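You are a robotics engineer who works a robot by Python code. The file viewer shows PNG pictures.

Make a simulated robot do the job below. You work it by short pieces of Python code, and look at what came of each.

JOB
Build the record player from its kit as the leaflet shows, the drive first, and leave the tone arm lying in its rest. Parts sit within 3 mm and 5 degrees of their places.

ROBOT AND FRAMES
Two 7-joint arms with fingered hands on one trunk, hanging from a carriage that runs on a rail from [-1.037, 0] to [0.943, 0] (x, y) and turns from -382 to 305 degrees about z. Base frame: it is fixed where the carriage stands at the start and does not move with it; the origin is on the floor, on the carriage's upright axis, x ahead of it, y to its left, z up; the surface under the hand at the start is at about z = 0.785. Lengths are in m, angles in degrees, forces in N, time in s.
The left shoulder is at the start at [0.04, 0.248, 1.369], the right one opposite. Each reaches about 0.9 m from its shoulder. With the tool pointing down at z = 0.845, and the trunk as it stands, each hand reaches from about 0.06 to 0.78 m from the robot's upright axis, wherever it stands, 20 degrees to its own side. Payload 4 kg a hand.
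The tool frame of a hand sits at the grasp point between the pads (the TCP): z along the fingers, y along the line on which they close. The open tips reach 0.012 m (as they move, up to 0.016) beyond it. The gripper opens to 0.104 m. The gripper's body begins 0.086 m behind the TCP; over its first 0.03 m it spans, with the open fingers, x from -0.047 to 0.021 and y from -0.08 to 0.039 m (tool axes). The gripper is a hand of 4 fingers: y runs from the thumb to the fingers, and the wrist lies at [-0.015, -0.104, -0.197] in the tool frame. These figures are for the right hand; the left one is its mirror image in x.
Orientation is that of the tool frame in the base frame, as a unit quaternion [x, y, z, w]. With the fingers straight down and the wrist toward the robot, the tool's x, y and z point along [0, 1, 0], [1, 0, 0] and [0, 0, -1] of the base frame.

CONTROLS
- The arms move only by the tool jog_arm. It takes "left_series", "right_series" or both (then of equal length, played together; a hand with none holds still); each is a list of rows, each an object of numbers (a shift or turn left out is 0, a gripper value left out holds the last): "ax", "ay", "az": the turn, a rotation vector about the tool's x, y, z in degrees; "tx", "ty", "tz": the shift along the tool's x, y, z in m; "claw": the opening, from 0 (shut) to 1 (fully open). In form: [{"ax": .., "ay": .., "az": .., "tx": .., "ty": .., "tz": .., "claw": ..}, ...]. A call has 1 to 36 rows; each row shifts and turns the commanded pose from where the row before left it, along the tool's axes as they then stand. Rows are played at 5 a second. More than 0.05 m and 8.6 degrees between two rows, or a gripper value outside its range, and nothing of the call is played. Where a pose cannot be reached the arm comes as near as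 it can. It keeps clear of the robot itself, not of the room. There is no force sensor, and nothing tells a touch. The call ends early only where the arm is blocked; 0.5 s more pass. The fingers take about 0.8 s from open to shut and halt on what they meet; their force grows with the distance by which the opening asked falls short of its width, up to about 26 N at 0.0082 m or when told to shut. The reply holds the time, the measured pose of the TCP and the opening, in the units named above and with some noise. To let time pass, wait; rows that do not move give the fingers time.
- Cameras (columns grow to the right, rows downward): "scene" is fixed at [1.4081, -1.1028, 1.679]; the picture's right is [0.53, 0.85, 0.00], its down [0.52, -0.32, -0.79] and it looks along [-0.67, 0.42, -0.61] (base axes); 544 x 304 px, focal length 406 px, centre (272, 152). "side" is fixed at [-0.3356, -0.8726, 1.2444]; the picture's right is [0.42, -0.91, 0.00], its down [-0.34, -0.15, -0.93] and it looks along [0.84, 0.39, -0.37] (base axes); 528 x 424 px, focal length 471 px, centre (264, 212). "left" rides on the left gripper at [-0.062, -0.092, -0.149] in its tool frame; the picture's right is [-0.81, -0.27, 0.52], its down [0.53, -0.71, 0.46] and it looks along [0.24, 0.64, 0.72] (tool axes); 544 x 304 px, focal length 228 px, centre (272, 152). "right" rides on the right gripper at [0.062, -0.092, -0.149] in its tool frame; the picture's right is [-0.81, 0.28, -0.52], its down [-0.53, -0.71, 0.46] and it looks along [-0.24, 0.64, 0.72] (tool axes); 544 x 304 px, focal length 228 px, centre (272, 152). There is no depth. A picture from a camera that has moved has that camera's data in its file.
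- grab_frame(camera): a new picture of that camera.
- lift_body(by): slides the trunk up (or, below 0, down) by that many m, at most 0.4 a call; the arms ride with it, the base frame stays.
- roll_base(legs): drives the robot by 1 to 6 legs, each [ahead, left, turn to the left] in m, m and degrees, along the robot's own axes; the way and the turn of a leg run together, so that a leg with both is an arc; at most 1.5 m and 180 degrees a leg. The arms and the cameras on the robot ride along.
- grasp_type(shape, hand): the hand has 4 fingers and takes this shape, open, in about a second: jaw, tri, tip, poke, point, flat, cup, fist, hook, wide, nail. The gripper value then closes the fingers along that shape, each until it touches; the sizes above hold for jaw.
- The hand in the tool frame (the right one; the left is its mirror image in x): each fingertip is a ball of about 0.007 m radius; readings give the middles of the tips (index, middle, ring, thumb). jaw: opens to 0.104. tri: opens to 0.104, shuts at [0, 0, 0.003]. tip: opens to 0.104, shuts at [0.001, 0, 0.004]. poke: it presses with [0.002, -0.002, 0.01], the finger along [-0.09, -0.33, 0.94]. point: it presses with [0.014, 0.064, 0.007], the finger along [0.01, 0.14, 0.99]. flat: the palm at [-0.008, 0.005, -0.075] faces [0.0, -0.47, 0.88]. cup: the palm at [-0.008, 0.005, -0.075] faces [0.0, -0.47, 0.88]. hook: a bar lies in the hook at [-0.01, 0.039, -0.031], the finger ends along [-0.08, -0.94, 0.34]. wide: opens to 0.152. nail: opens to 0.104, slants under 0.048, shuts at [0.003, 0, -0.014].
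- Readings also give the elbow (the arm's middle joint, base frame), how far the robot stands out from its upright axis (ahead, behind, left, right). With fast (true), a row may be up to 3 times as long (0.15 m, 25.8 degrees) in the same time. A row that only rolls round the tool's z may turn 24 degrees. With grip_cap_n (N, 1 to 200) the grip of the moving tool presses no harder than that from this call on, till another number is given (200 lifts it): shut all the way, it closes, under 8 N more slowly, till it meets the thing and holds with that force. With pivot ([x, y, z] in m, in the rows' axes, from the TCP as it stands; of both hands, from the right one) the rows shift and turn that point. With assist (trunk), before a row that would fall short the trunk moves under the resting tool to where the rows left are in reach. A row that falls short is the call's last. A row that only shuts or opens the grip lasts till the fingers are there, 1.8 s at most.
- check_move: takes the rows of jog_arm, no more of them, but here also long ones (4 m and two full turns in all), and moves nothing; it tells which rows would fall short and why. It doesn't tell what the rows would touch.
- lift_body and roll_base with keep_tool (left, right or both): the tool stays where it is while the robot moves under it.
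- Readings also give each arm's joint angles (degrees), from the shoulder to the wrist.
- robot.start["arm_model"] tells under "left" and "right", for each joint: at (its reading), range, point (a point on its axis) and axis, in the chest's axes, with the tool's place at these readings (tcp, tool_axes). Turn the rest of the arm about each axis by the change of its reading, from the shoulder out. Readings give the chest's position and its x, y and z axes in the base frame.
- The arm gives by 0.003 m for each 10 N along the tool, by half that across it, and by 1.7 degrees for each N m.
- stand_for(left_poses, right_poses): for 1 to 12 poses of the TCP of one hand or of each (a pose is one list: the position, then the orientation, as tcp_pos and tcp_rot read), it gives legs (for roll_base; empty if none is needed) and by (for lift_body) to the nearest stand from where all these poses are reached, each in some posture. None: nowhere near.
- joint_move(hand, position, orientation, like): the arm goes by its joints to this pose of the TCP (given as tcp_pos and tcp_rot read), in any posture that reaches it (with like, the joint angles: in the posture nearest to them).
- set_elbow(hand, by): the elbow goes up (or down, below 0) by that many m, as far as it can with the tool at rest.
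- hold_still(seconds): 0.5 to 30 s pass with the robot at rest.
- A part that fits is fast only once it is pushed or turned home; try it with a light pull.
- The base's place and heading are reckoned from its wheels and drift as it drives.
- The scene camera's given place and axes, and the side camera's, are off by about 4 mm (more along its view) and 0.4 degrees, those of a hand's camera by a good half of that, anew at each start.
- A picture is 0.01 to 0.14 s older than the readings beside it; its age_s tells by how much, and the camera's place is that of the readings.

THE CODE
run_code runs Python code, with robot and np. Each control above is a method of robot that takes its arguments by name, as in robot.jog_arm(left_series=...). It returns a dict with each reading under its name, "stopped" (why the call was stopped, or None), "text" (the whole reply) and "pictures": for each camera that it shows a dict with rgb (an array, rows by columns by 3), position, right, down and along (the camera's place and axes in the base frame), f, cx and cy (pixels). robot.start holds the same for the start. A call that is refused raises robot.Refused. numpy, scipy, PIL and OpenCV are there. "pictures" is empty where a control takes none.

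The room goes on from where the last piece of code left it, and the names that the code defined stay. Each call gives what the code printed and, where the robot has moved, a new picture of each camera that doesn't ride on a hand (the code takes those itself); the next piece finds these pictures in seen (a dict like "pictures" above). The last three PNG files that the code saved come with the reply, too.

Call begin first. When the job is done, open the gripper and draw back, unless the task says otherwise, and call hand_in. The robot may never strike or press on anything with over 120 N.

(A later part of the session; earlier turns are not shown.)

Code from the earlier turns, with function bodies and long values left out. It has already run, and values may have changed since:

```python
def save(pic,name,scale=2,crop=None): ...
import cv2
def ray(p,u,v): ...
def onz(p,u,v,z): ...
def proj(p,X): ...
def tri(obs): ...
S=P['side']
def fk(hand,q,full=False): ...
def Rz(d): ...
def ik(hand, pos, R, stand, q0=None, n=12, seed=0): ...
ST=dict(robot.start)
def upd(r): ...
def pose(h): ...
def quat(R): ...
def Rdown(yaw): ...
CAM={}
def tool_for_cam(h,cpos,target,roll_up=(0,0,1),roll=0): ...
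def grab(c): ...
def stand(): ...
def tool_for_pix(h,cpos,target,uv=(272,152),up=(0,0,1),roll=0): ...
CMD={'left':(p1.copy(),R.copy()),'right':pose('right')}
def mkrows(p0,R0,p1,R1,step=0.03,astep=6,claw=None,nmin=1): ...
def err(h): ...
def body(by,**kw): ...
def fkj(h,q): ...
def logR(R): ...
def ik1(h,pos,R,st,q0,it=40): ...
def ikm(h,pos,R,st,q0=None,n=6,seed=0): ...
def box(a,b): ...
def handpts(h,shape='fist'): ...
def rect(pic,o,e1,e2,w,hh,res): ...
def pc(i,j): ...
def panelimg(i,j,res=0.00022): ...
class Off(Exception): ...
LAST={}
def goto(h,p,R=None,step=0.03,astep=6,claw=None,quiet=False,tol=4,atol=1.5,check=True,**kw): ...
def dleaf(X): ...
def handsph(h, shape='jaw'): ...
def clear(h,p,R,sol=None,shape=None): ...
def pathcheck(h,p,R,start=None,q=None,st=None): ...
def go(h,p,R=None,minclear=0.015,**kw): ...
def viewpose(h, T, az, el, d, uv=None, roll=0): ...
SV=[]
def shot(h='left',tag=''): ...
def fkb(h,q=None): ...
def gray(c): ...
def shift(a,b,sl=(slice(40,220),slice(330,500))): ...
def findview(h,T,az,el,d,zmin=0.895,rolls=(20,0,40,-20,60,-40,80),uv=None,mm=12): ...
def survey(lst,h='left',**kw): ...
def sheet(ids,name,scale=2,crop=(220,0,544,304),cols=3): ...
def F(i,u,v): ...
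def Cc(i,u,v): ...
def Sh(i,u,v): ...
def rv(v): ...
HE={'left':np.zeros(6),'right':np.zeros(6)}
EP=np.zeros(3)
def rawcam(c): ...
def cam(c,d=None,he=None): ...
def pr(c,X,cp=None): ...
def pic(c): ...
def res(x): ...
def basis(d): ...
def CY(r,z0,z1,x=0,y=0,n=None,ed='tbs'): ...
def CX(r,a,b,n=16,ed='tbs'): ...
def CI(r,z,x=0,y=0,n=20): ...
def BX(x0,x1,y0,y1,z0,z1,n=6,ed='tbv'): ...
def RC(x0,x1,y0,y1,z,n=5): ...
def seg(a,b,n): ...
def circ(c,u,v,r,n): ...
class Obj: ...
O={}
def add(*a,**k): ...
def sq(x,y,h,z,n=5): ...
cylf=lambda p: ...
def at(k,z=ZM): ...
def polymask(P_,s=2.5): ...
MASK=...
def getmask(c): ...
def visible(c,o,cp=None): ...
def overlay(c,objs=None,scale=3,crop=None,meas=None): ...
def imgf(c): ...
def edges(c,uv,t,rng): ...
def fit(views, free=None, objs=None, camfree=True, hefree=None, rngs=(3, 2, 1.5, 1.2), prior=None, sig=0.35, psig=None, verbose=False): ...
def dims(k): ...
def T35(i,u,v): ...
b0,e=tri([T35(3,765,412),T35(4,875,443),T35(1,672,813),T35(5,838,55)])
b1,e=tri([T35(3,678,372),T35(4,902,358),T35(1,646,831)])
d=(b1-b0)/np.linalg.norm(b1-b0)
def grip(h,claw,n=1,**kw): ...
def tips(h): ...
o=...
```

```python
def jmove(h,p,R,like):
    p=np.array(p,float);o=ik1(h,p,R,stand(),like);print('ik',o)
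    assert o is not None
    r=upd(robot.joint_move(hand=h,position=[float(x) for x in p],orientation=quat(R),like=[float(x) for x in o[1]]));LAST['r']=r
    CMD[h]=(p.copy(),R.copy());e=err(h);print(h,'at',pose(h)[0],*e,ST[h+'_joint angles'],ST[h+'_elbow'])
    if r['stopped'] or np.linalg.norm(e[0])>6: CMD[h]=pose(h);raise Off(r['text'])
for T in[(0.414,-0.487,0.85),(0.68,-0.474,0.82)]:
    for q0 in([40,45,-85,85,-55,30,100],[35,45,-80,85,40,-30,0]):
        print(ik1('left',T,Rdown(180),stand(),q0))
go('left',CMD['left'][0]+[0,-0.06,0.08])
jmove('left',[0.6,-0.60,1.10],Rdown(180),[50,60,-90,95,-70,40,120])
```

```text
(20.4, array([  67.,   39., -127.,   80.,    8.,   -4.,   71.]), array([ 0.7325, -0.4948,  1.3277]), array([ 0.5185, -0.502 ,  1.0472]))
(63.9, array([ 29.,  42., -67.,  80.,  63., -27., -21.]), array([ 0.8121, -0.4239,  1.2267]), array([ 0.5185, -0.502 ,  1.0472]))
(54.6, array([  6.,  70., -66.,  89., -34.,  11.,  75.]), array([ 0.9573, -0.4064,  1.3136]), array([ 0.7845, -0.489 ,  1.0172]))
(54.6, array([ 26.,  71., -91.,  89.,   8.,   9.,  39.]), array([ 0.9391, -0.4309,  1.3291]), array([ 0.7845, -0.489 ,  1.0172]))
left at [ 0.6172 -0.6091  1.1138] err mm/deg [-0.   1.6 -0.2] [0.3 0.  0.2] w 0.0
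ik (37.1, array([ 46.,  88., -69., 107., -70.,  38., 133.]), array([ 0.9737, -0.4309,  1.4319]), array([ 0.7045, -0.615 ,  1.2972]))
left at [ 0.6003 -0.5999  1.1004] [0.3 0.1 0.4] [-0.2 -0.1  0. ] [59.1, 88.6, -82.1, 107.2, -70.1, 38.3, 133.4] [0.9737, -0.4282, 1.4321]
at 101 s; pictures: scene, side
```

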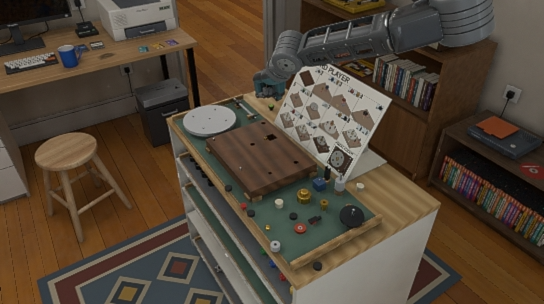

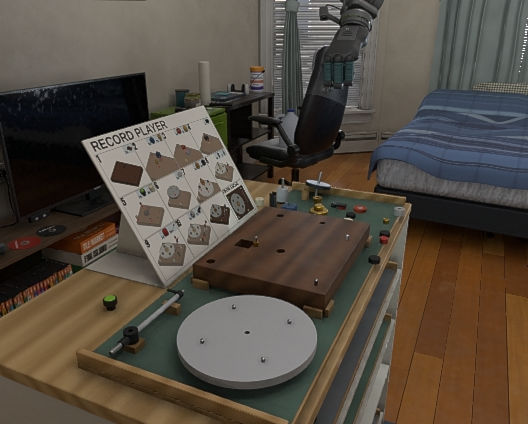

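```python
body(-0.08);print(err('left'))
go('left',[0.55,-0.60,0.93])
FT={};ims=[]
for shp in('tri','tip','nail','jaw'):
    upd(robot.grasp_type(shape=shp,hand='left'))
    for w in(0.6,0.45,0.3,0.2,0.1,0):
        grip('left',w);FT[shp,w]=(ST['left_width'],tips('left'));print(shp,w,ST['left_width'],np.round(tips('left')*1000,1).tolist())
        if w in(0.3,0.1) and shp!='jaw': ims.append(grab('left'))
sheet([ims[i] for i in(0,2,4,1,3,5)],'a.png',2,(170,90,390,290))
```

```text
(array([1. , 0.9, 0.8]), array([-0.3, -0.2, -0.1]))
left at [ 0.5496 -0.6011  0.9275] err mm/deg [-0.4 -1.1 -2.5] [-0.2 -0.1 -0.1] w 0.0
tri 0.6 0.0609 [[-8.5, 38.6, 3.4], [9.4, 39.6, 3.9], [24.9, -6.7, -54.9], [-0.9, -36.6, 2.5]]
tri 0.45 0.0453 [[-8.2, 28.9, 3.7], [9.5, 30.0, 3.3], [24.4, -6.4, -56.0], [-0.6, -28.9, 3.1]]
tri 0.3 0.0325 [[-9.0, 22.9, 4.1], [8.5, 22.8, 4.1], [24.4, -6.4, -56.0], [1.1, -22.6, 2.9]]
tri 0.2 0.0206 [[-7.6, 16.7, 4.5], [9.1, 16.5, 4.2], [24.4, -6.4, -56.0], [0.5, -16.2, 2.0]]
tri 0.1 0.0108 [[-9.1, 7.2, 0.9], [9.1, 7.5, 0.3], [25.1, -6.9, -58.7], [-0.8, -2.8, -0.5]]
tri 0 0.0 [[-8.4, 4.3, 2.8], [7.7, 4.0, 3.0], [25.6, -7.3, -56.1], [0.2, -3.1, 1.2]]
tip 0.6 0.0628 [[0.4, 38.0, 3.5], [8.9, -4.4, -46.8], [25.5, -6.9, -54.9], [0.3, -38.8, 3.2]]
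tip 0.45 0.0461 [[-0.5, 29.7, 4.1], [8.9, -4.4, -46.8], [25.5, -6.9, -54.9], [0.6, -30.4, 2.4]]
tip 0.3 0.0287 [[0.2, 21.5, 3.8], [7.7, -3.3, -48.1], [25.5, -7.3, -56.3], [-0.4, -21.8, 2.2]]
tip 0.2 0.0185 [[0.9, 16.8, 4.6], [9.1, -4.4, -46.7], [24.8, -7.0, -55.2], [-0.1, -17.7, 3.1]]
tip 0.1 0.0093 [[-0.9, 10.9, 3.9], [7.8, -3.8, -46.6], [24.8, -7.0, -55.2], [-0.3, -12.1, 3.6]]
tip 0 0.0003 [[-2.1, 2.7, 4.0], [7.8, -4.3, -49.2], [24.4, -6.3, -58.5], [1.1, -5.3, 3.6]]
nail 0.6 0.0638 [[-1.0, 34.1, -3.4], [8.7, -3.8, -48.1], [24.4, -6.7, -56.7], [-1.3, -33.4, -3.6]]
nail 0.45 0.0493 [[-1.2, 29.9, -13.3], [8.7, -4.5, -46.4], [25.3, -6.0, -55.0], [-0.4, -31.0, -13.7]]
nail 0.3 0.0312 [[-2.9, 22.0, -14.3], [8.7, -4.5, -46.4], [25.1, -6.4, -55.8], [-0.3, -22.3, -14.9]]
nail 0.2 0.0196 [[-2.8, 17.2, -14.1], [8.7, -4.5, -46.4], [25.1, -6.4, -55.8], [-1.6, -18.4, -15.7]]
nail 0.1 0.009 [[-2.8, 12.1, -14.4], [7.8, -3.6, -46.4], [24.9, -7.5, -54.6], [-1.9, -12.2, -15.3]]
nail 0 0.0 [[-6.5, 3.0, -14.1], [8.1, -4.5, -49.1], [25.1, -7.1, -56.8], [-1.8, -7.5, -15.5]]
jaw 0.6 0.0617 [[-5.8, 37.9, 4.4], [10.8, 38.6, 4.7], [27.1, 38.7, -0.5], [0.4, -38.3, 3.7]]
jaw 0.45 0.0462 [[-6.2, 30.3, 3.7], [11.3, 28.9, 3.9], [27.5, 31.2, -0.3], [-0.4, -30.9, 3.1]]
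jaw 0.3 0.0312 [[-6.2, 19.8, 3.0], [10.8, 21.3, 3.6], [26.9, 22.5, 0.0], [-0.3, -19.6, 1.4]]
jaw 0.2 0.023 [[-6.0, 17.2, 3.8], [10.7, 17.2, 3.5], [27.4, 17.4, 0.2], [-1.0, -15.9, 2.5]]
jaw 0.1 0.0105 [[-5.8, 9.0, 3.1], [11.7, 10.2, 3.4], [27.6, 12.5, 0.4], [-1.2, -7.9, 1.8]]
jaw 0 0.0 [[-7.1, 1.1, 4.3], [11.1, 2.4, 2.9], [27.3, 5.2, -0.4], [1.6, -3.8, 1.5]]
at 134 s; pictures: scene, side, a.png
```

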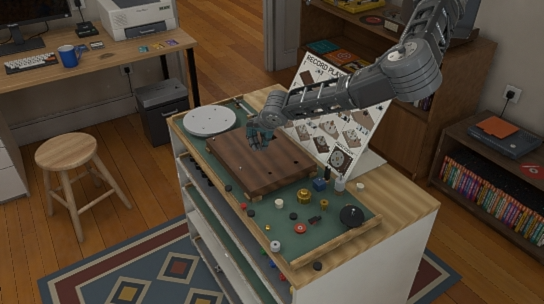

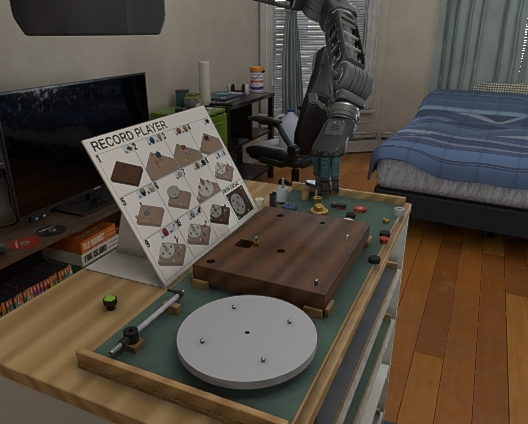

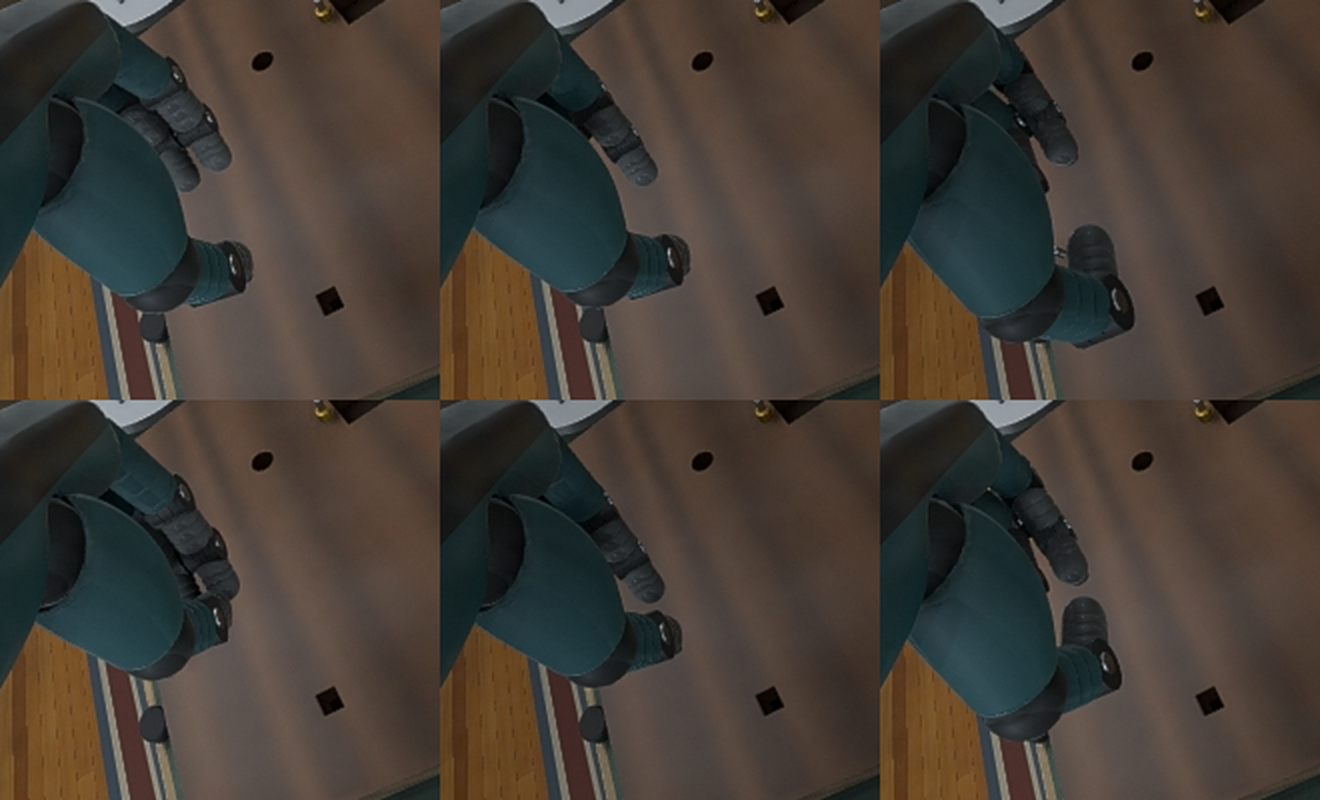

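```python
def tool2pix(h,X):
    t,Rc=CAM[h];he=HE[h];Y=(np.atleast_2d(X)-t-Rc@he[:3])@(Rc@rv(he[3:]));return np.stack([272+227.9*Y[:,0]/Y[:,2],152+227.9*Y[:,1]/Y[:,2]],1),Y[:,2]
BASEM=polymask([(0,270),(130,310),(360,250),(480,212),(555,228),(600,290),(580,330),(640,400),(665,500),(650,600),(560,600),(440,580),(300,700),(265,760),(0,760)])
def handmask(h,tp,shape):
    m=(BASEM if h=='left' else BASEM[:,::-1]).astype(np.uint8).copy();sx=1 if h=='left' else -1
    def cap(a,b,r0,r1):
        for t in np.linspace(0,1,8):
            uv,z=tool2pix(h,a+(b-a)*t);cv2.circle(m,(int(uv[0,0]),int(uv[0,1])),int(227.9*(r0+(r1-r0)*t)/z[0]+1.5),1,-1)
    for i in range(3):
        t=tp[i]
        if t[2]<-0.03: continue
        k=np.array([t[0],0.028+0.25*t[1],-0.06]);mid=(t+k)/2+[0,0.004,0];cap(t,mid,0.0075,0.0095);cap(mid,k,0.0095,0.011)
    t=tp[3];j=t+([0,-0.006,-0.02] if shape!='nail' else [0,-0.02,-0.012]);k=np.array([0.002*sx,-0.022+0.45*t[1],-0.058]);cap(t,j,0.0075,0.0105);cap(j,k,0.0105,0.014)
    return m>0
def shot(h='left',tag=''):
    c=dict(grab(h));c.update(tool=pose(h),cmd=CMD[h],h=h,tag=tag,shape=ST[h+'_shape'],w=ST[h+'_width'],tips=tips(h),clock=ST['clock'])
    c['mask']=MASK[h,'fist'] if c['shape']=='fist' else handmask(h,c['tips'],c['shape']);rawcam(c);SV.append(c);return c
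MASK['right','fist']=MASK['left','fist'][:,::-1]
def toolof(c):
    p,R=cam(c);t,Rc=CAM[c['h']];he=HE[c['h']];Rn=R@rv(he[3:]).T;pn=p-Rn@he[:3];Rt=Rn@Rc.T;return pn-Rt@t,Rt
def locate(h='left',objs=None,rngs=(3,2,1.3,1.2),**kw):
    c=shot(h);c['fit']=fit([c],objs=objs,rngs=rngs,**kw);c['cov']=LAST['cov'];return c
def showmask(c,im,scale,crop):
    m=cv2.resize(c['mask'][crop[1]:crop[3],crop[0]:crop[2]].astype(np.uint8),(im.shape[1],im.shape[0]),interpolation=cv2.INTER_NEAREST)
    cs,_=cv2.findContours(m,cv2.RETR_LIST,cv2.CHAIN_APPROX_NONE);cv2.drawContours(im,cs,-1,(255,0,255),1);return im
upd(robot.grasp_type(shape='tri',hand='left'));grip('left',0.3)
go('left',[0.43,-0.55,0.885])
c=locate();p0=toolof(c)[0];c0=CMD['left'][0].copy();print(c['fit'],c['cov'][:3]*1000,(p0-c0)*1000)
for d in[(0.5,0,0),(1,0,0),(1.5,0,0),(1,0,0),(0.5,0,0),(0.5,0.5,0),(0.5,1,0),(0.5,0.5,0),(0.5,0.5,-1),(0.5,0.5,-2),(0.5,0.5,-4),(0.5,0.5,-8),(0.5,0.5,-12),(0.5,0.5,-12.5)]:
    goto('left',c0+np.array(d)/1000,quiet=True);c=locate();p,R=toolof(c)
    print(d,'moved',np.round((p-p0)*1000,2),'dev',np.round((p-p0)*1000-d,2),'rot',np.round(np.degrees(logR(R@CMD['left'][1].T)),2),'read',np.round((pose('left')[0]-p)*1000,1))
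save(showmask(c,overlay(c,scale=3,crop=(150,0,544,304)),3,(150,0,544,304)),'a.png',1)
```

```text
left at [ 0.4314 -0.5493  0.8855] err mm/deg [1.4 0.7 0.5] [-0.3 -0.2 -0.1] w 0.0307
{'plinth': (0.26, 115)} [0.1965 0.2159 0.2255] [ 1.6011 -0.1946 -0.3143]
(0.5, 0, 0) moved [0.96 0.54 0.26] dev [0.46 0.54 0.26] rot [-0.3  -0.17 -0.01] read [-1.1  0.9  0.9]
(1, 0, 0) moved [1.07 0.64 0.18] dev [0.07 0.64 0.18] rot [-0.29 -0.18 -0.02] read [-1.2  0.8  0.9]
(1.5, 0, 0) moved [ 0.74 -0.27  0.1 ] dev [-0.76 -0.27  0.1 ] rot [-0.23 -0.24 -0.03] read [-0.   1.5  0.7]
(1, 0, 0) moved [ 0.57 -0.34  0.2 ] dev [-0.43 -0.34  0.2 ] rot [-0.24 -0.23 -0.02] read [0.  1.4 0.8]
(0.5, 0, 0) moved [-0.01 -1.16 -0.01] dev [-0.51 -1.16 -0.01] rot [-0.23 -0.19 -0.02] read [-0.5 -0.3  0.8]
(0.5, 0.5, 0) moved [ 0.22 -0.48  0.42] dev [-0.28 -0.98  0.42] rot [-0.3  -0.17 -0.05] read [-0.3  1.5  0.7]
(0.5, 1, 0) moved [ 1.27  0.88 -0.73] dev [ 0.77 -0.12 -0.73] rot [-0.26 -0.22 -0.  ] read [0.2 0.5 0.6]
(0.5, 0.5, 0) moved [ 0.86  0.2  -0.83] dev [ 0.36 -0.3  -0.83] rot [-0.32 -0.2  -0.03] read [-0.7  0.9  1. ]
(0.5, 0.5, -1) moved [ 0.72  0.09 -0.7 ] dev [ 0.22 -0.41  0.3 ] rot [-0.32 -0.2  -0.04] read [-0.6  1.   1.1]
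(0.5, 0.5, -2) moved [-0.23  0.37 -2.15] dev [-0.73 -0.13 -0.15] rot [-0.24 -0.22 -0.03] read [-0.3  0.1  0.6]
(0.5, 0.5, -4) moved [-0.46 -0.58 -4.32] dev [-0.96 -1.08 -0.32] rot [-0.25 -0.23  0.03] read [-0.1  0.7  1.4]
(0.5, 0.5, -8) moved [-0.8  -0.62 -8.31] dev [-1.3  -1.12 -0.31] rot [-0.23 -0.2  -0.05] read [-0.4  1.1 -0.8]
(0.5, 0.5, -12) moved [ -0.82  -0.53 -11.73] dev [-1.32 -1.03  0.27] rot [-0.24 -0.22 -0.06] read [ 0.7  1.3 -0.6]
(0.5, 0.5, -12.5) moved [ -0.08  -0.79 -12.17] dev [-0.58 -1.29  0.33] rot [-0.27 -0.23 -0.02] read [-1.9  1.2  0.2]
at 147 s; pictures: scene, side, a.png
```

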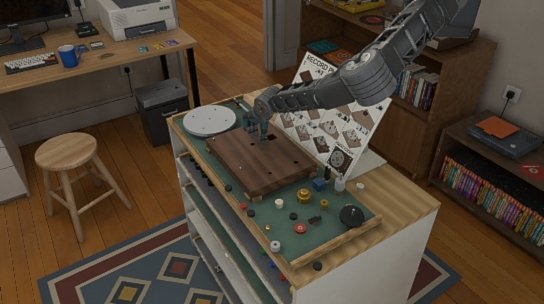

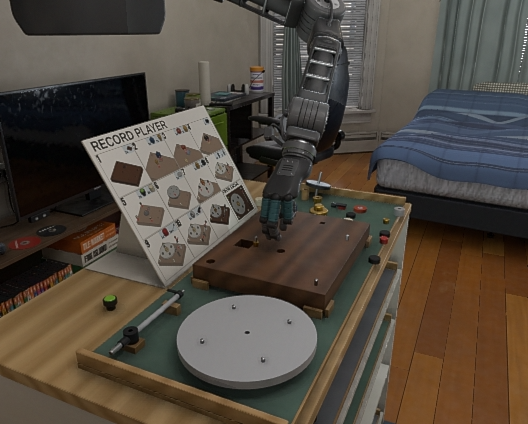

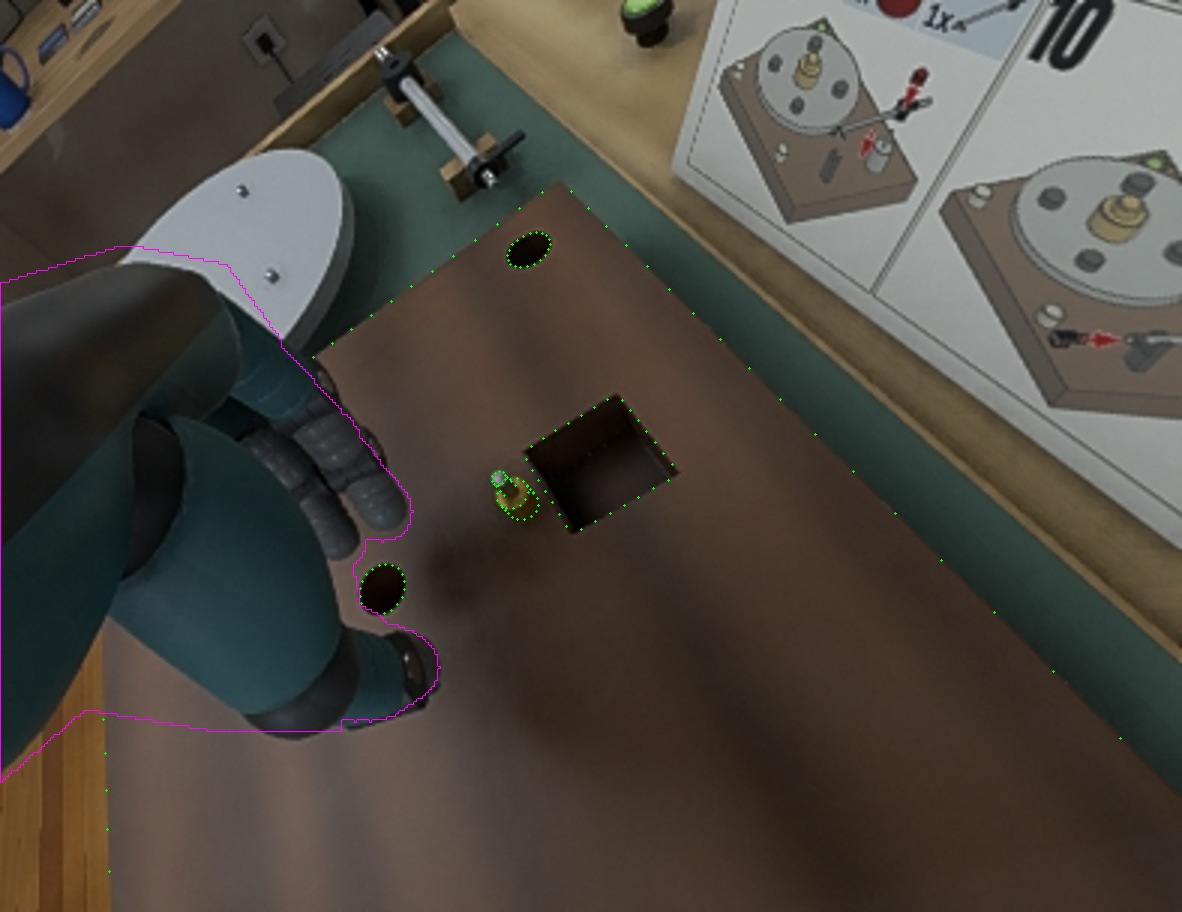

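```python
def F2(i,u,v): return (pic(SV[i]),u/2.5,v/2.5)
def C2(i,u,v): return (pic(SV[i]),220+u/2.5,v/2.5)
def S2(i,u,v): return (pic(SV[i]),220+(u%648)/2,(v%608)/2)
print('rim back in',tri([T35(4,995,256),T35(3,1072,68)]))
print('rim front in',tri([F2(0,738,646),F2(1,541,714)]))
print('rim front out',tri([F2(0,739,665),F2(1,542,735)]))
print('rest top',tri([T35(1,648,62),T35(4,306,373),T35(5,252,128),T35(3,415,337)]))
print('rest ring',tri([T35(1,671,192),S2(13,160,1158),F2(0,1211,82)]))
print('post ring',onz(pic(SV[4]),220+490/3.5,443/3.5,0.798))
print('front rim',onz(pic(SV[5]),220+600/3.5,880/3.5,0.797),onz(pic(SV[5]),220+600/3.5,913/3.5,0.79))
print('head',tri([T35(4,541,806),T35(5,618,459),T35(3,520,742)]),tri([T35(4,604,821),T35(5,673,451),T35(3,555,757)]))
save(np.hstack([overlay(SV[1],[],8,(385,0,445,75)),overlay(SV[4],[],8,(285,85,345,160)),overlay(SV[13],[],8,(255,229,315,304))]),'a.png',1)
save(np.hstack([overlay(SV[1],[],8,(290,160,350,210)),overlay(SV[4],[],8,(355,190,415,240)),overlay(SV[3],[],8,(352,172,412,222))]),'b.png',1)
```

```text
rim back in (array([ 0.8794, -0.404 ,  0.8141]), [array([0.1, 0.2]), array([-0.2, -0.3])])
rim front in (array([ 0.8792, -0.7196,  0.8175]), [array([0., 0.]), array([ 0., -0.])])
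rim front out (array([ 0.8883, -0.7232,  0.8129]), [array([-0., -0.]), array([-0.,  0.])])
rest top (array([ 0.6712, -0.4366,  0.856 ]), [array([-0.6,  2.8]), array([-0.6,  0.2]), array([-0.6, -0. ]), array([ 0. , -1.1])])
rest ring (array([ 0.6681, -0.4352,  0.8026]), [array([0.1, 0.3]), array([-0.2,  0.4]), array([-0.7,  0. ])])
post ring [ 0.7295 -0.4339  0.798 ]
front rim [ 0.7542 -0.7183  0.797 ] [ 0.7519 -0.728   0.79  ]
head (array([ 0.7782, -0.5904,  0.8066]), [array([-0.2,  1.3]), array([ 0.1, -0.7]), array([-0. , -0.4])]) (array([ 0.7932, -0.5903,  0.8041]), [array([-0.1,  1. ]), array([-0. , -0.7]), array([-0. , -0.1])])
at 147 s; pictures: a.png, b.png
```

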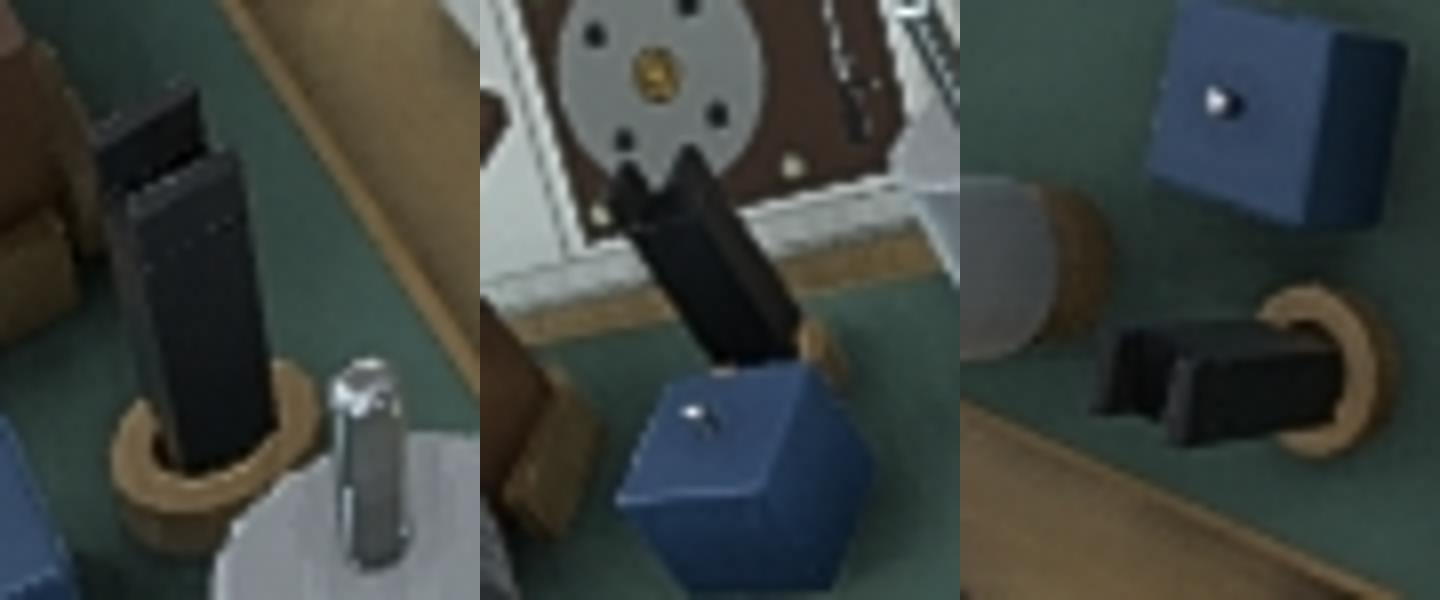

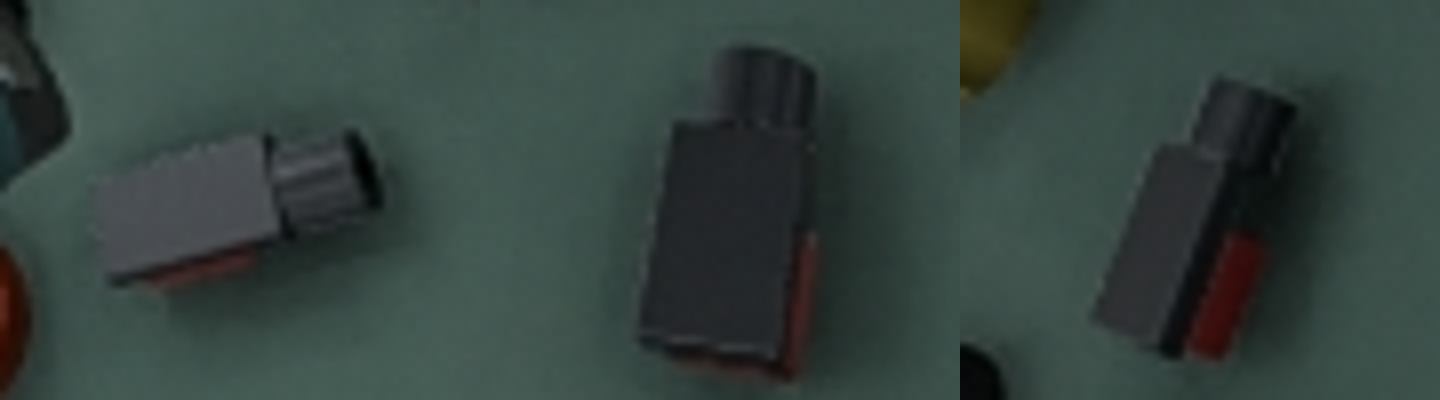

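```python
add('rim',lambda p:[BX(-p.a,p.a,-p.b,p.b,-0.02,0,n=24,ed='t')],(0.8845,-0.563,0.815),a=0.005,b=0.16)
add('restring',lambda p:[CY(p.r,0,p.h)],(0.6685,-0.4355,0.795),r=0.012,h=0.008)
add('postring',lambda p:[CY(p.r,0,p.h,ed='bs')],(0.7308,-0.4353,0.795),r=0.013,h=0.01)
add('rest',lambda p:[BX(-p.c,p.c,-p.c,p.c,0,p.h0,n=3,ed='v'),BX(-p.a,p.a,-p.b,p.b,p.h0,p.h,n=4,ed='bv'),BX(-p.a,-p.g,-p.b,p.b,p.h,p.h2,n=3,ed='tv'),BX(p.g,p.a,-p.b,p.b,p.h,p.h2,n=3,ed='tv')],(0.6695,-0.436,0.795),c=0.0047,a=0.0075,b=0.006,g=0.0048,h0=0.013,h=0.053,h2=0.061)
add('head',lambda p:[BX(-p.a,p.a,-p.l,0,-p.t1,p.t0,n=6),CX(p.r,(0,0,0),(0,p.s,0)),BX(-p.c,p.c,-p.c1,-p.c0,-p.t2,-p.t1,n=4,ed='bv')],(0.783,-0.563,0.8035),yaw=5,a=0.008,l=0.028,t0=0.003,t1=0.002,r=0.0055,s=0.012,c=0.0065,c0=0.009,c1=0.027,t2=0.0085)
V0=SV[:14]
fit(V0,{'rim':['x','y','z','a','b','rz'],'restring':['x','y','r','h'],'postring':['x','y','r'],'rest':['x','y','rz','rx','ry','a','b','g','h0','h','h2'],'head':['x','y','z','rx','ry','rz']+dims('head')},objs=['rim'],camfree=False,rngs=(4,3,2,1.5,1.2),verbose=True,psig={'h':0.003,'rx':0.05,'ry':0.05})
save(np.hstack([overlay(SV[1],None,8,(385,0,445,75)),overlay(SV[4],None,8,(285,85,345,160)),overlay(SV[13],None,8,(255,229,315,304))]),'a.png',1)
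save(np.hstack([overlay(SV[1],None,8,(290,160,350,210)),overlay(SV[4],None,8,(355,190,415,240)),overlay(SV[3],None,8,(352,172,412,222))]),'b.png',1)
c=SV[-1];print('pocket floor',[ (z,pr(c,[0.4138-0.0166,-0.4866+0.0166,z])*3-[450,0]) for z in(0.839,0.821,0.819,0.817)])
save(overlay(c,[],8,(315,120,385,185))*2.5,'c.png',1)
```

```text
Traceback (most recent call last):
  File "code29", line 6, in <module>
    add('head',lambda p:[BX(-p.a,p.a,-p.l,0,-p.t1,p.t0,n=6),CX(p.r,(0,0,0),(0,p.s,0)),BX(-p.c,p.c,-p.c1,-p.c0,-p.t2,-p.t1,n=4,ed='bv')],(0.783,-0.563,0.8035),yaw=5,a=0.008,l=0.028,t0=0.003,t1=0.002,r=0.0055,s=0.012,c=0.0065,c0=0.009,c1=0.027,t2=0.0085)
    ~~~^^^^^^^^^^^^^^^^^^^^^^^^^^^^^^^^^^^^^^^^^^^^^^^^^^^^^^^^^^^^^^^^^^^^^^^^^^^^^^^^^^^^^^^^^^^^^^^^^^^^^^^^^^^^^^^^^^^^^^^^^^^^^^^^^^^^^^^^^^^^^^^^^^^^^^^^^^^^^^^^^^^^^^^^^^^^^^^^^^^^^^^^^^^^^^^^^^^^^^^^^^^^^^^^^^^^^^^^^^^^^^^^^^^^^^^^^^^^^^^^^^^^^
  File "code20", line 56, in add
    def add(*a,**k): o=Obj(*a,**k);O[o.name]=o;return o
                       ~~~^^^^^^^^
TypeError: Obj.__init__() got multiple values for argument 's'
at 147 s; pictures: none, as the robot has not moved
```

```python
add('head',lambda p:[BX(-p.a,p.a,-p.l,0,-p.t1,p.t0,n=6),CX(p.r,(0,0,0),(0,p.sl,0)),BX(-p.c,p.c,-p.c1,-p.c0,-p.t2,-p.t1,n=4,ed='bv')],(0.783,-0.563,0.8035),yaw=5,a=0.008,l=0.028,t0=0.003,t1=0.002,r=0.0055,sl=0.012,c=0.0065,c0=0.009,c1=0.027,t2=0.0085)
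V0=SV[:14]
fit(V0,{'rim':['x','y','z','a','b','rz'],'restring':['x','y','r','h'],'postring':['x','y','r'],'rest':['x','y','rz','rx','ry','a','b','g','h0','h','h2'],'head':['x','y','z','rx','ry','rz']+dims('head')},objs=['rim'],camfree=False,rngs=(4,3,2,1.5,1.2),verbose=True,psig={'h':0.003,'rx':0.05,'ry':0.05})
save(np.vstack([np.hstack([overlay(SV[1],None,7,(385,0,445,75)),overlay(SV[4],None,7,(285,85,345,160)),overlay(SV[13],None,7,(255,229,315,304))]),
np.hstack([overlay(SV[1],None,7,(290,160,350,210)),overlay(SV[4],None,7,(355,190,415,240)),overlay(SV[3],None,7,(352,172,412,222))])]),'b.png',1)
c=SV[-1];print('pocket floor',[ (z,(pr(c,[0.4138-0.0166,-0.4866+0.0166,z])-[315,120])*8) for z in(0.839,0.821,0.819,0.817)])
save(np.clip(overlay(c,[],8,(315,120,385,185))*3.,0,255),'c.png',1)
```

```text
rim (0.41, 287) x=883.9(0.0) y=-563.6(0.1) z=813.9(0.1) a=5.0(0.0) b=160.2(0.1) rz=-0.0(0.0)
restring (0.3, 175) x=668.8(0.1) y=-435.4(0.1) r=12.4(0.0) h=9.9(0.1)
postring (0.35, 97) x=730.7(0.1) y=-435.5(0.1) r=13.8(0.1)
rest (0.41, 314) x=669.0(0.2) y=-435.2(0.1) rz=0.3(0.3) rx=0.1(0.1) ry=-0.2(0.2) a=8.3(0.1) b=5.7(0.0) g=5.6(0.1) h0=12.3(0.2) h=53.1(3.0) h2=60.3(0.1)
head (0.47, 428) x=785.4(0.1) y=-562.8(0.1) z=802.7(0.2) rx=1.6(0.5) ry=5.1(0.7) rz=0.7(0.2) a=7.3(0.0) l=28.2(0.1) t0=4.8(0.3) t1=-1.2(0.3) r=4.8(0.1) sl=11.7(0.1) c=4.9(0.3) c0=9.0(0.3) c1=25.9(0.2) t2=7.4(0.5)
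pocket floor [(0.839, array([324.0884,  88.7951])), (0.821, array([362.0536, 165.6727])), (0.819, array([365.9955, 173.6548])), (0.817, array([369.8861, 181.533 ]))]
at 147 s; pictures: b.png, c.png
```

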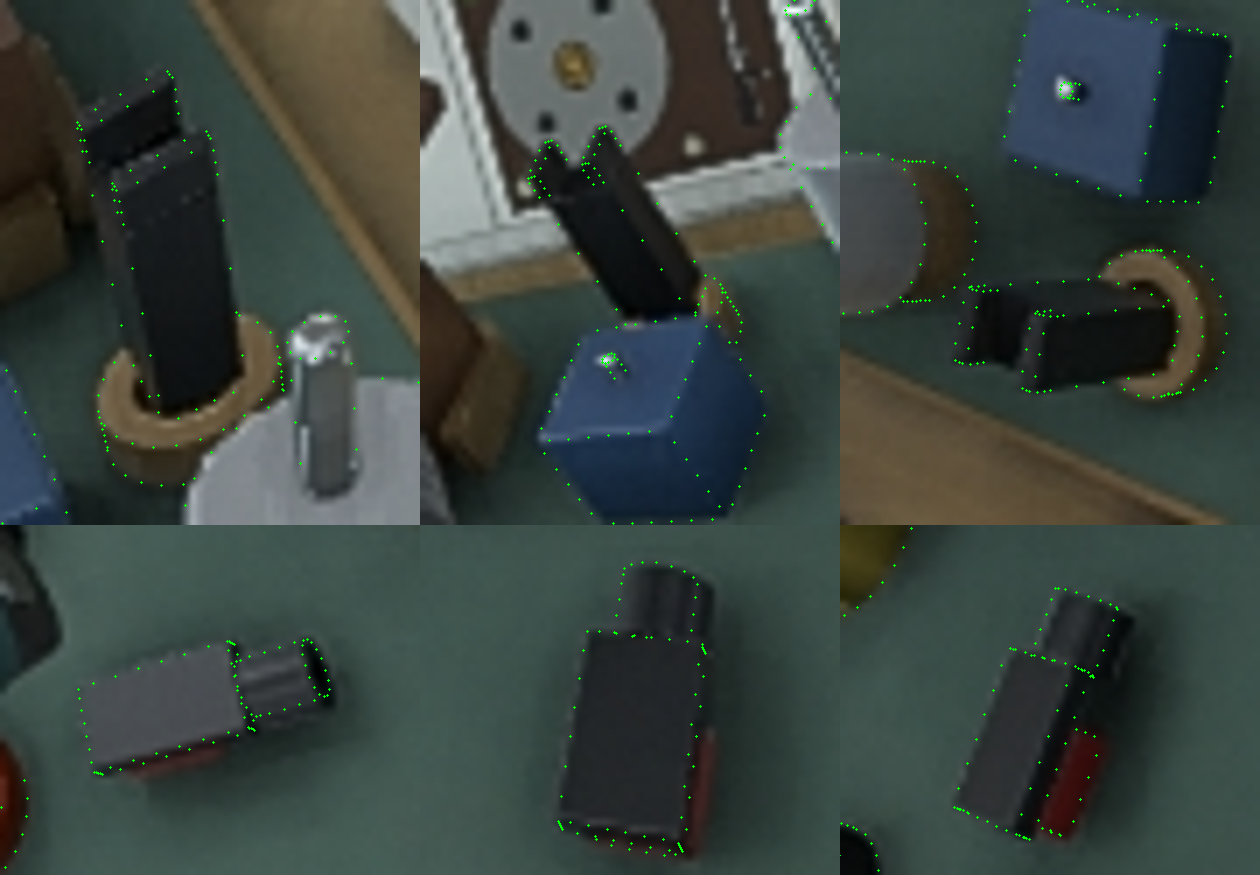

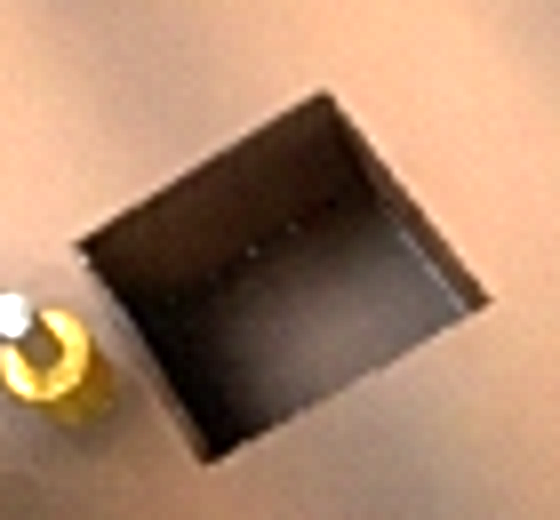

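```python
O['head'].use=False
HELD={'left':None,'right':None}
def setT(o,t,R):
    o.R0=R.copy();o.p.update(x=t[0],y=t[1],z=t[2],rx=0.,ry=0.,rz=0.)
def attach(name,c):
    p,R=toolof(c);t,Ro=O[name].T();HELD[c['h']]=(name,R.T@(t-p),R.T@Ro)
def carry(c):
    if HELD[c['h']]:
        n,t,Ro=HELD[c['h']];p,R=toolof(c);setT(O[n],p+R@t,R@Ro)
def heldnames(): return [v[0] for v in HELD.values() if v]
def locate(h='left',objs=None,rngs=(3,2,1.3,1.2),skip=(),**kw):
    c=shot(h);carry(c)
    objs=objs or [k for k in O if O[k].on and O[k].use and k not in heldnames() and k not in skip]
    c['fit']=fit([c],objs=objs,rngs=rngs,**kw);c['cov']=LAST['cov'];carry(c);return c
def tilt(o):
    R=O[o].T()[1];return np.round(np.degrees([R[0,2],R[1,2]]),1)
def yawof(o):
    R=O[o].T()[1];return round(float(np.degrees(np.arctan2(R[1,0],R[0,0]))),1)
def state(o): return '%s pos %s tilt %s yaw %s'%(o,np.round(O[o].T()[0]*1000,1),tilt(o),yawof(o))
def refit(c,name,pars=('x','y','z','rx','ry'),ps=None,rngs=(2.5,1.5,1.2,1.2)):
    cs=c if isinstance(c,list) else [c]
    setT(O[name],*O[name].T());s={'x':0.002,'y':0.002,'z':0.0003,'rx':0.02,'ry':0.02,'rz':0.03};s.update(ps or {})
    return fit(cs,{name:list(pars)},objs=[name],camfree=False,rngs=rngs,psig=s).get(name)
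def m2r(p,R=None):
    E=Rz(np.degrees(EP[2]));q=E.T@(np.array(p,float)-[EP[0],EP[1],0]);return q if R is None else (q,E.T@R)
def gom(h,p,R,**kw): return go(h,*m2r(p,R),**kw)
def nudge(h,d,dr=None,**kw):
    E=Rz(np.degrees(EP[2]));R=CMD[h][1] if dr is None else rv(E.T@dr)@CMD[h][1]
    return goto(h,CMD[h][0]+E.T@np.array(d,float),R,quiet=True,**kw)
def servo(h,p,R,tol=0.0004,ztol=0.0005,n=6,skip=(),gain=0.8):
    for i in range(n+1):
        c=locate(h,skip=skip);pa,Ra=toolof(c);e=np.array(p)-pa;er=logR(R@Ra.T)
        if (np.linalg.norm(e[:2])<tol and abs(e[2])<ztol and np.linalg.norm(er)<0.008) or i==n: break
        nudge(h,e*(1 if np.linalg.norm(e)>0.0015 else gain),er if np.linalg.norm(er)>0.004 else None)
    print('servo',i,'err',np.round(e*1000,2),np.round(np.degrees(er),2));return c
def zoom(c,X,half=45,scale=6,objs=None,gain=1.0):
    u=pr(c,X);H,W=c['rgb'].shape[:2];x0=int(np.clip(u[0]-half,0,W-2*half));y0=int(np.clip(u[1]-half,0,H-2*half))
    cc=c
    if gain!=1: cc=dict(c);cc['rgb']=(255*(np.asarray(c['rgb'])/255.)**(1/gain)).astype(np.uint8)
    return overlay(cc,objs,scale,(x0,y0,x0+2*half,y0+2*half))
def show(ims,name='a.png',cols=3):
    ims=list(ims);cols=min(cols,len(ims))
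    while len(ims)%cols: ims.append(ims[0]*0)
    save(np.vstack([np.hstack(ims[k:k+cols]) for k in range(0,len(ims),cols)]),name,1)
h='left';R=Rdown(179.5);g=O['motor'].T()[0]*[1,1,0]+[0,0,0.8225]
go(h,CMD[h][0]+[0,0,0.04],quiet=True);grip(h,0.45)
gom(h,g+[0,0,0.10],R);gom(h,g+[0,0,0.035],R);c1=servo(h,g+[0,0,0.035],R,tol=0.001,ztol=0.001);print(c1['fit'],ST['left_joint angles'],ST['left_elbow'])
save(overlay(c1,scale=3,crop=(150,0,544,304)),'a.png',1)
```

```text
left at [ 0.68   -0.4734  0.922 ] err mm/deg [ 0.3  0.8 -0.5] [-0.  -0.2  0. ] w 0.0461
left at [ 0.6763 -0.4725  0.8589] err mm/deg [-3.4  1.7  1.4] [-0.  -0.3  0. ] w 0.0461
servo 1 err [-0.96  0.19 -0.18] [ 0.11 -0.32 -0.01]
{'plinth': (0.29, 118), 'knobA': (0.2, 44), 'knobB': (0.26, 44), 'padB': (0.3, 34), 'cap': (0.16, 10), 'weight': (0.39, 52), 'motor': (0.89, 0), 'post': (0.4, 53), 'restring': (0.3, 32), 'postring': (0.45, 7), 'rest': (0.46, 45)} [42.0, 89.0, -99.2, 111.2, -45.9, 7.9, 95.5] [0.9819, -0.42, 1.3404]
at 153 s; pictures: scene, side, a.png
```

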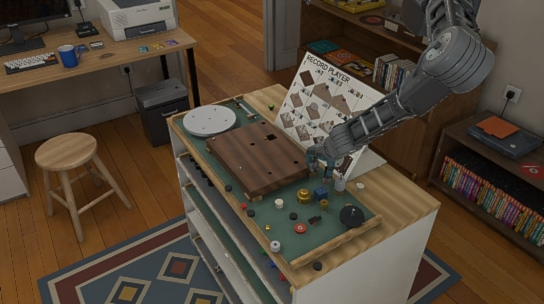

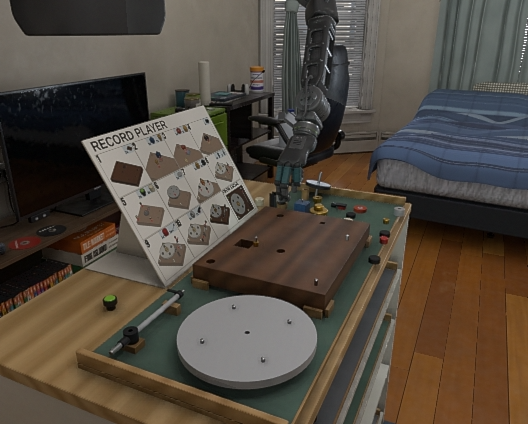

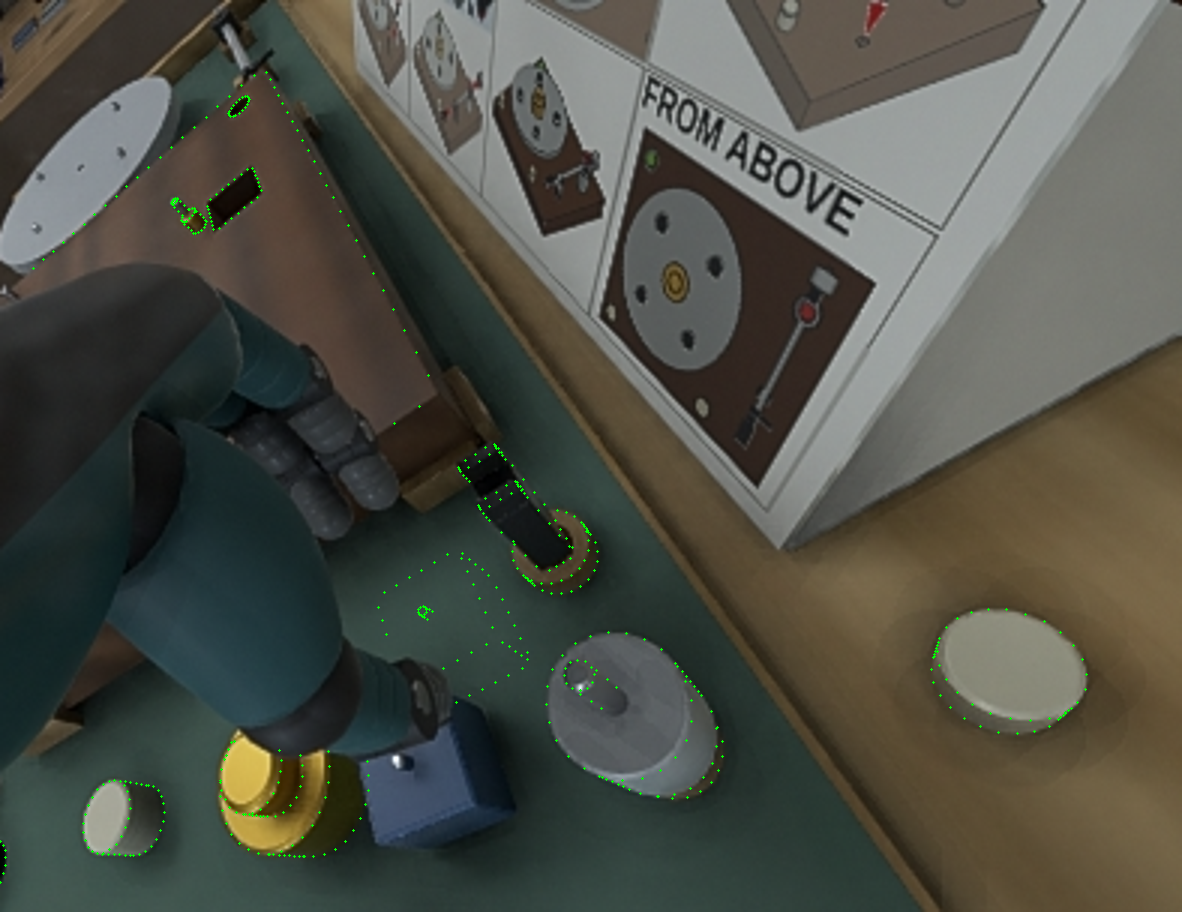

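```python
Xn=onz(pic(c1),150+401/3,761/3,0.8305);print(Xn)
O['motor'].p.update(x=Xn[0],y=Xn[1])
gom(h,[0.70,-0.52,0.905],R,step=0.015);c2=locate(skip=['motor'])
gom(h,[0.74,-0.56,0.905],R,step=0.015);c3=locate(skip=['motor'])
print(refit([c2,c3],'motor',('x','y','rz'),{'x':.01,'y':.01,'rz':.3},rngs=(5,3,2,1.5,1.2)),state('motor'));print(c3['fit'])
save(np.hstack([overlay(c2,scale=2.2,crop=(220,0,544,304)),overlay(c3,scale=2.2,crop=(220,0,544,304))]),'a.png',1)
```

```text
[ 0.7148 -0.4953  0.8305]
left at [ 0.6992 -0.5205  0.9051] err mm/deg [-0.8 -0.5  0.1] [ 0.1 -0.1  0. ] w 0.0461
left at [ 0.7391 -0.5602  0.9059] err mm/deg [-0.9 -0.2  0.9] [ 0.1 -0.1  0. ] w 0.0461
(0.44, 92) motor pos [ 714.6 -496.   796.1] tilt [0. 0.] yaw -3.5
{'plinth': (0.31, 190), 'knobA': (0.12, 3), 'knobB': (0.23, 41), 'padA': (0.18, 18), 'pulley': (0.46, 48), 'idler': (0.23, 47), 'weight': (0.38, 85), 'bearing': (0.23, 55), 'post': (0.36, 58), 'stand': (0.32, 44), 'sub': (0.31, 45), 'restring': (0.34, 35), 'postring': (0.36, 15), 'rest': (0.39, 44)}
at 156 s; pictures: scene, side, a.png
```

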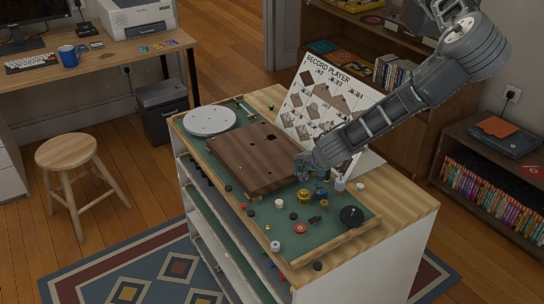

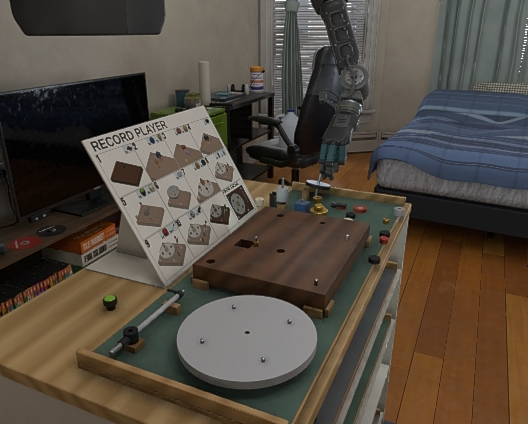

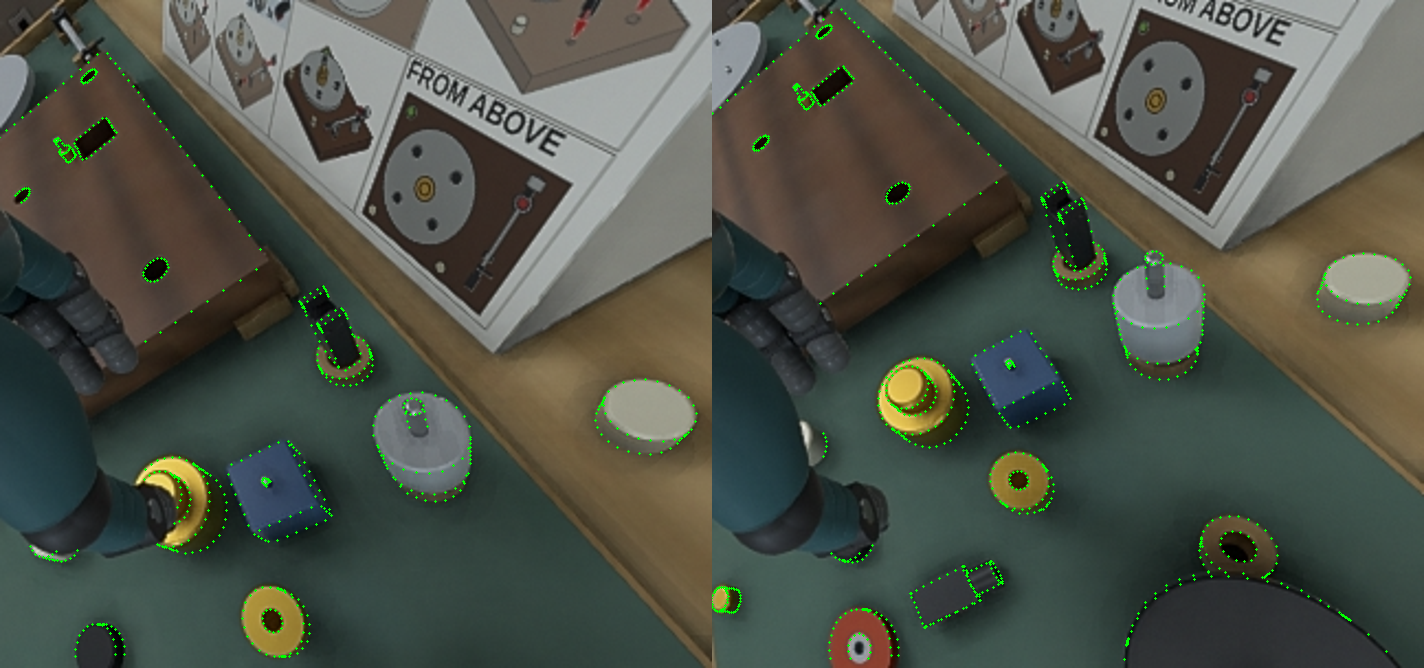

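```python
R=Rdown(180-3.5);g=O['motor'].T()[0]*[1,1,0]+[0,0,0.8228]
grip(h,0.42)
gom(h,g+[0,0,0.075],R,step=0.015,quiet=True);gom(h,g+[0,0,0.025],R,step=0.01,quiet=True);c1=servo(h,g+[0,0,0.025],R,tol=0.001,ztol=0.001);print(c1['fit']['motor'])
assert c1['fit']['motor'][1]>20
nudge(h,[0,0,-0.025],step=0.006);c2=servo(h,g,R);print(c2['fit']['motor'],tips(h))
show([zoom(c1,g),zoom(c2,g)])
```

```text
servo 0 err [-0.58 -0.25  0.69] [ 0.2   0.13 -0.18]
(0.51, 33)
servo 3 err [-0.22 -0.33  0.19] [ 0.26 -0.25  0.16]
(0.68, 18) [[-0.0081  0.0287  0.0039]
 [ 0.0088  0.0289  0.0042]
 [ 0.0252 -0.007  -0.0555]
 [-0.0004 -0.0304  0.003 ]]
at 163 s; pictures: scene, side, a.png
```

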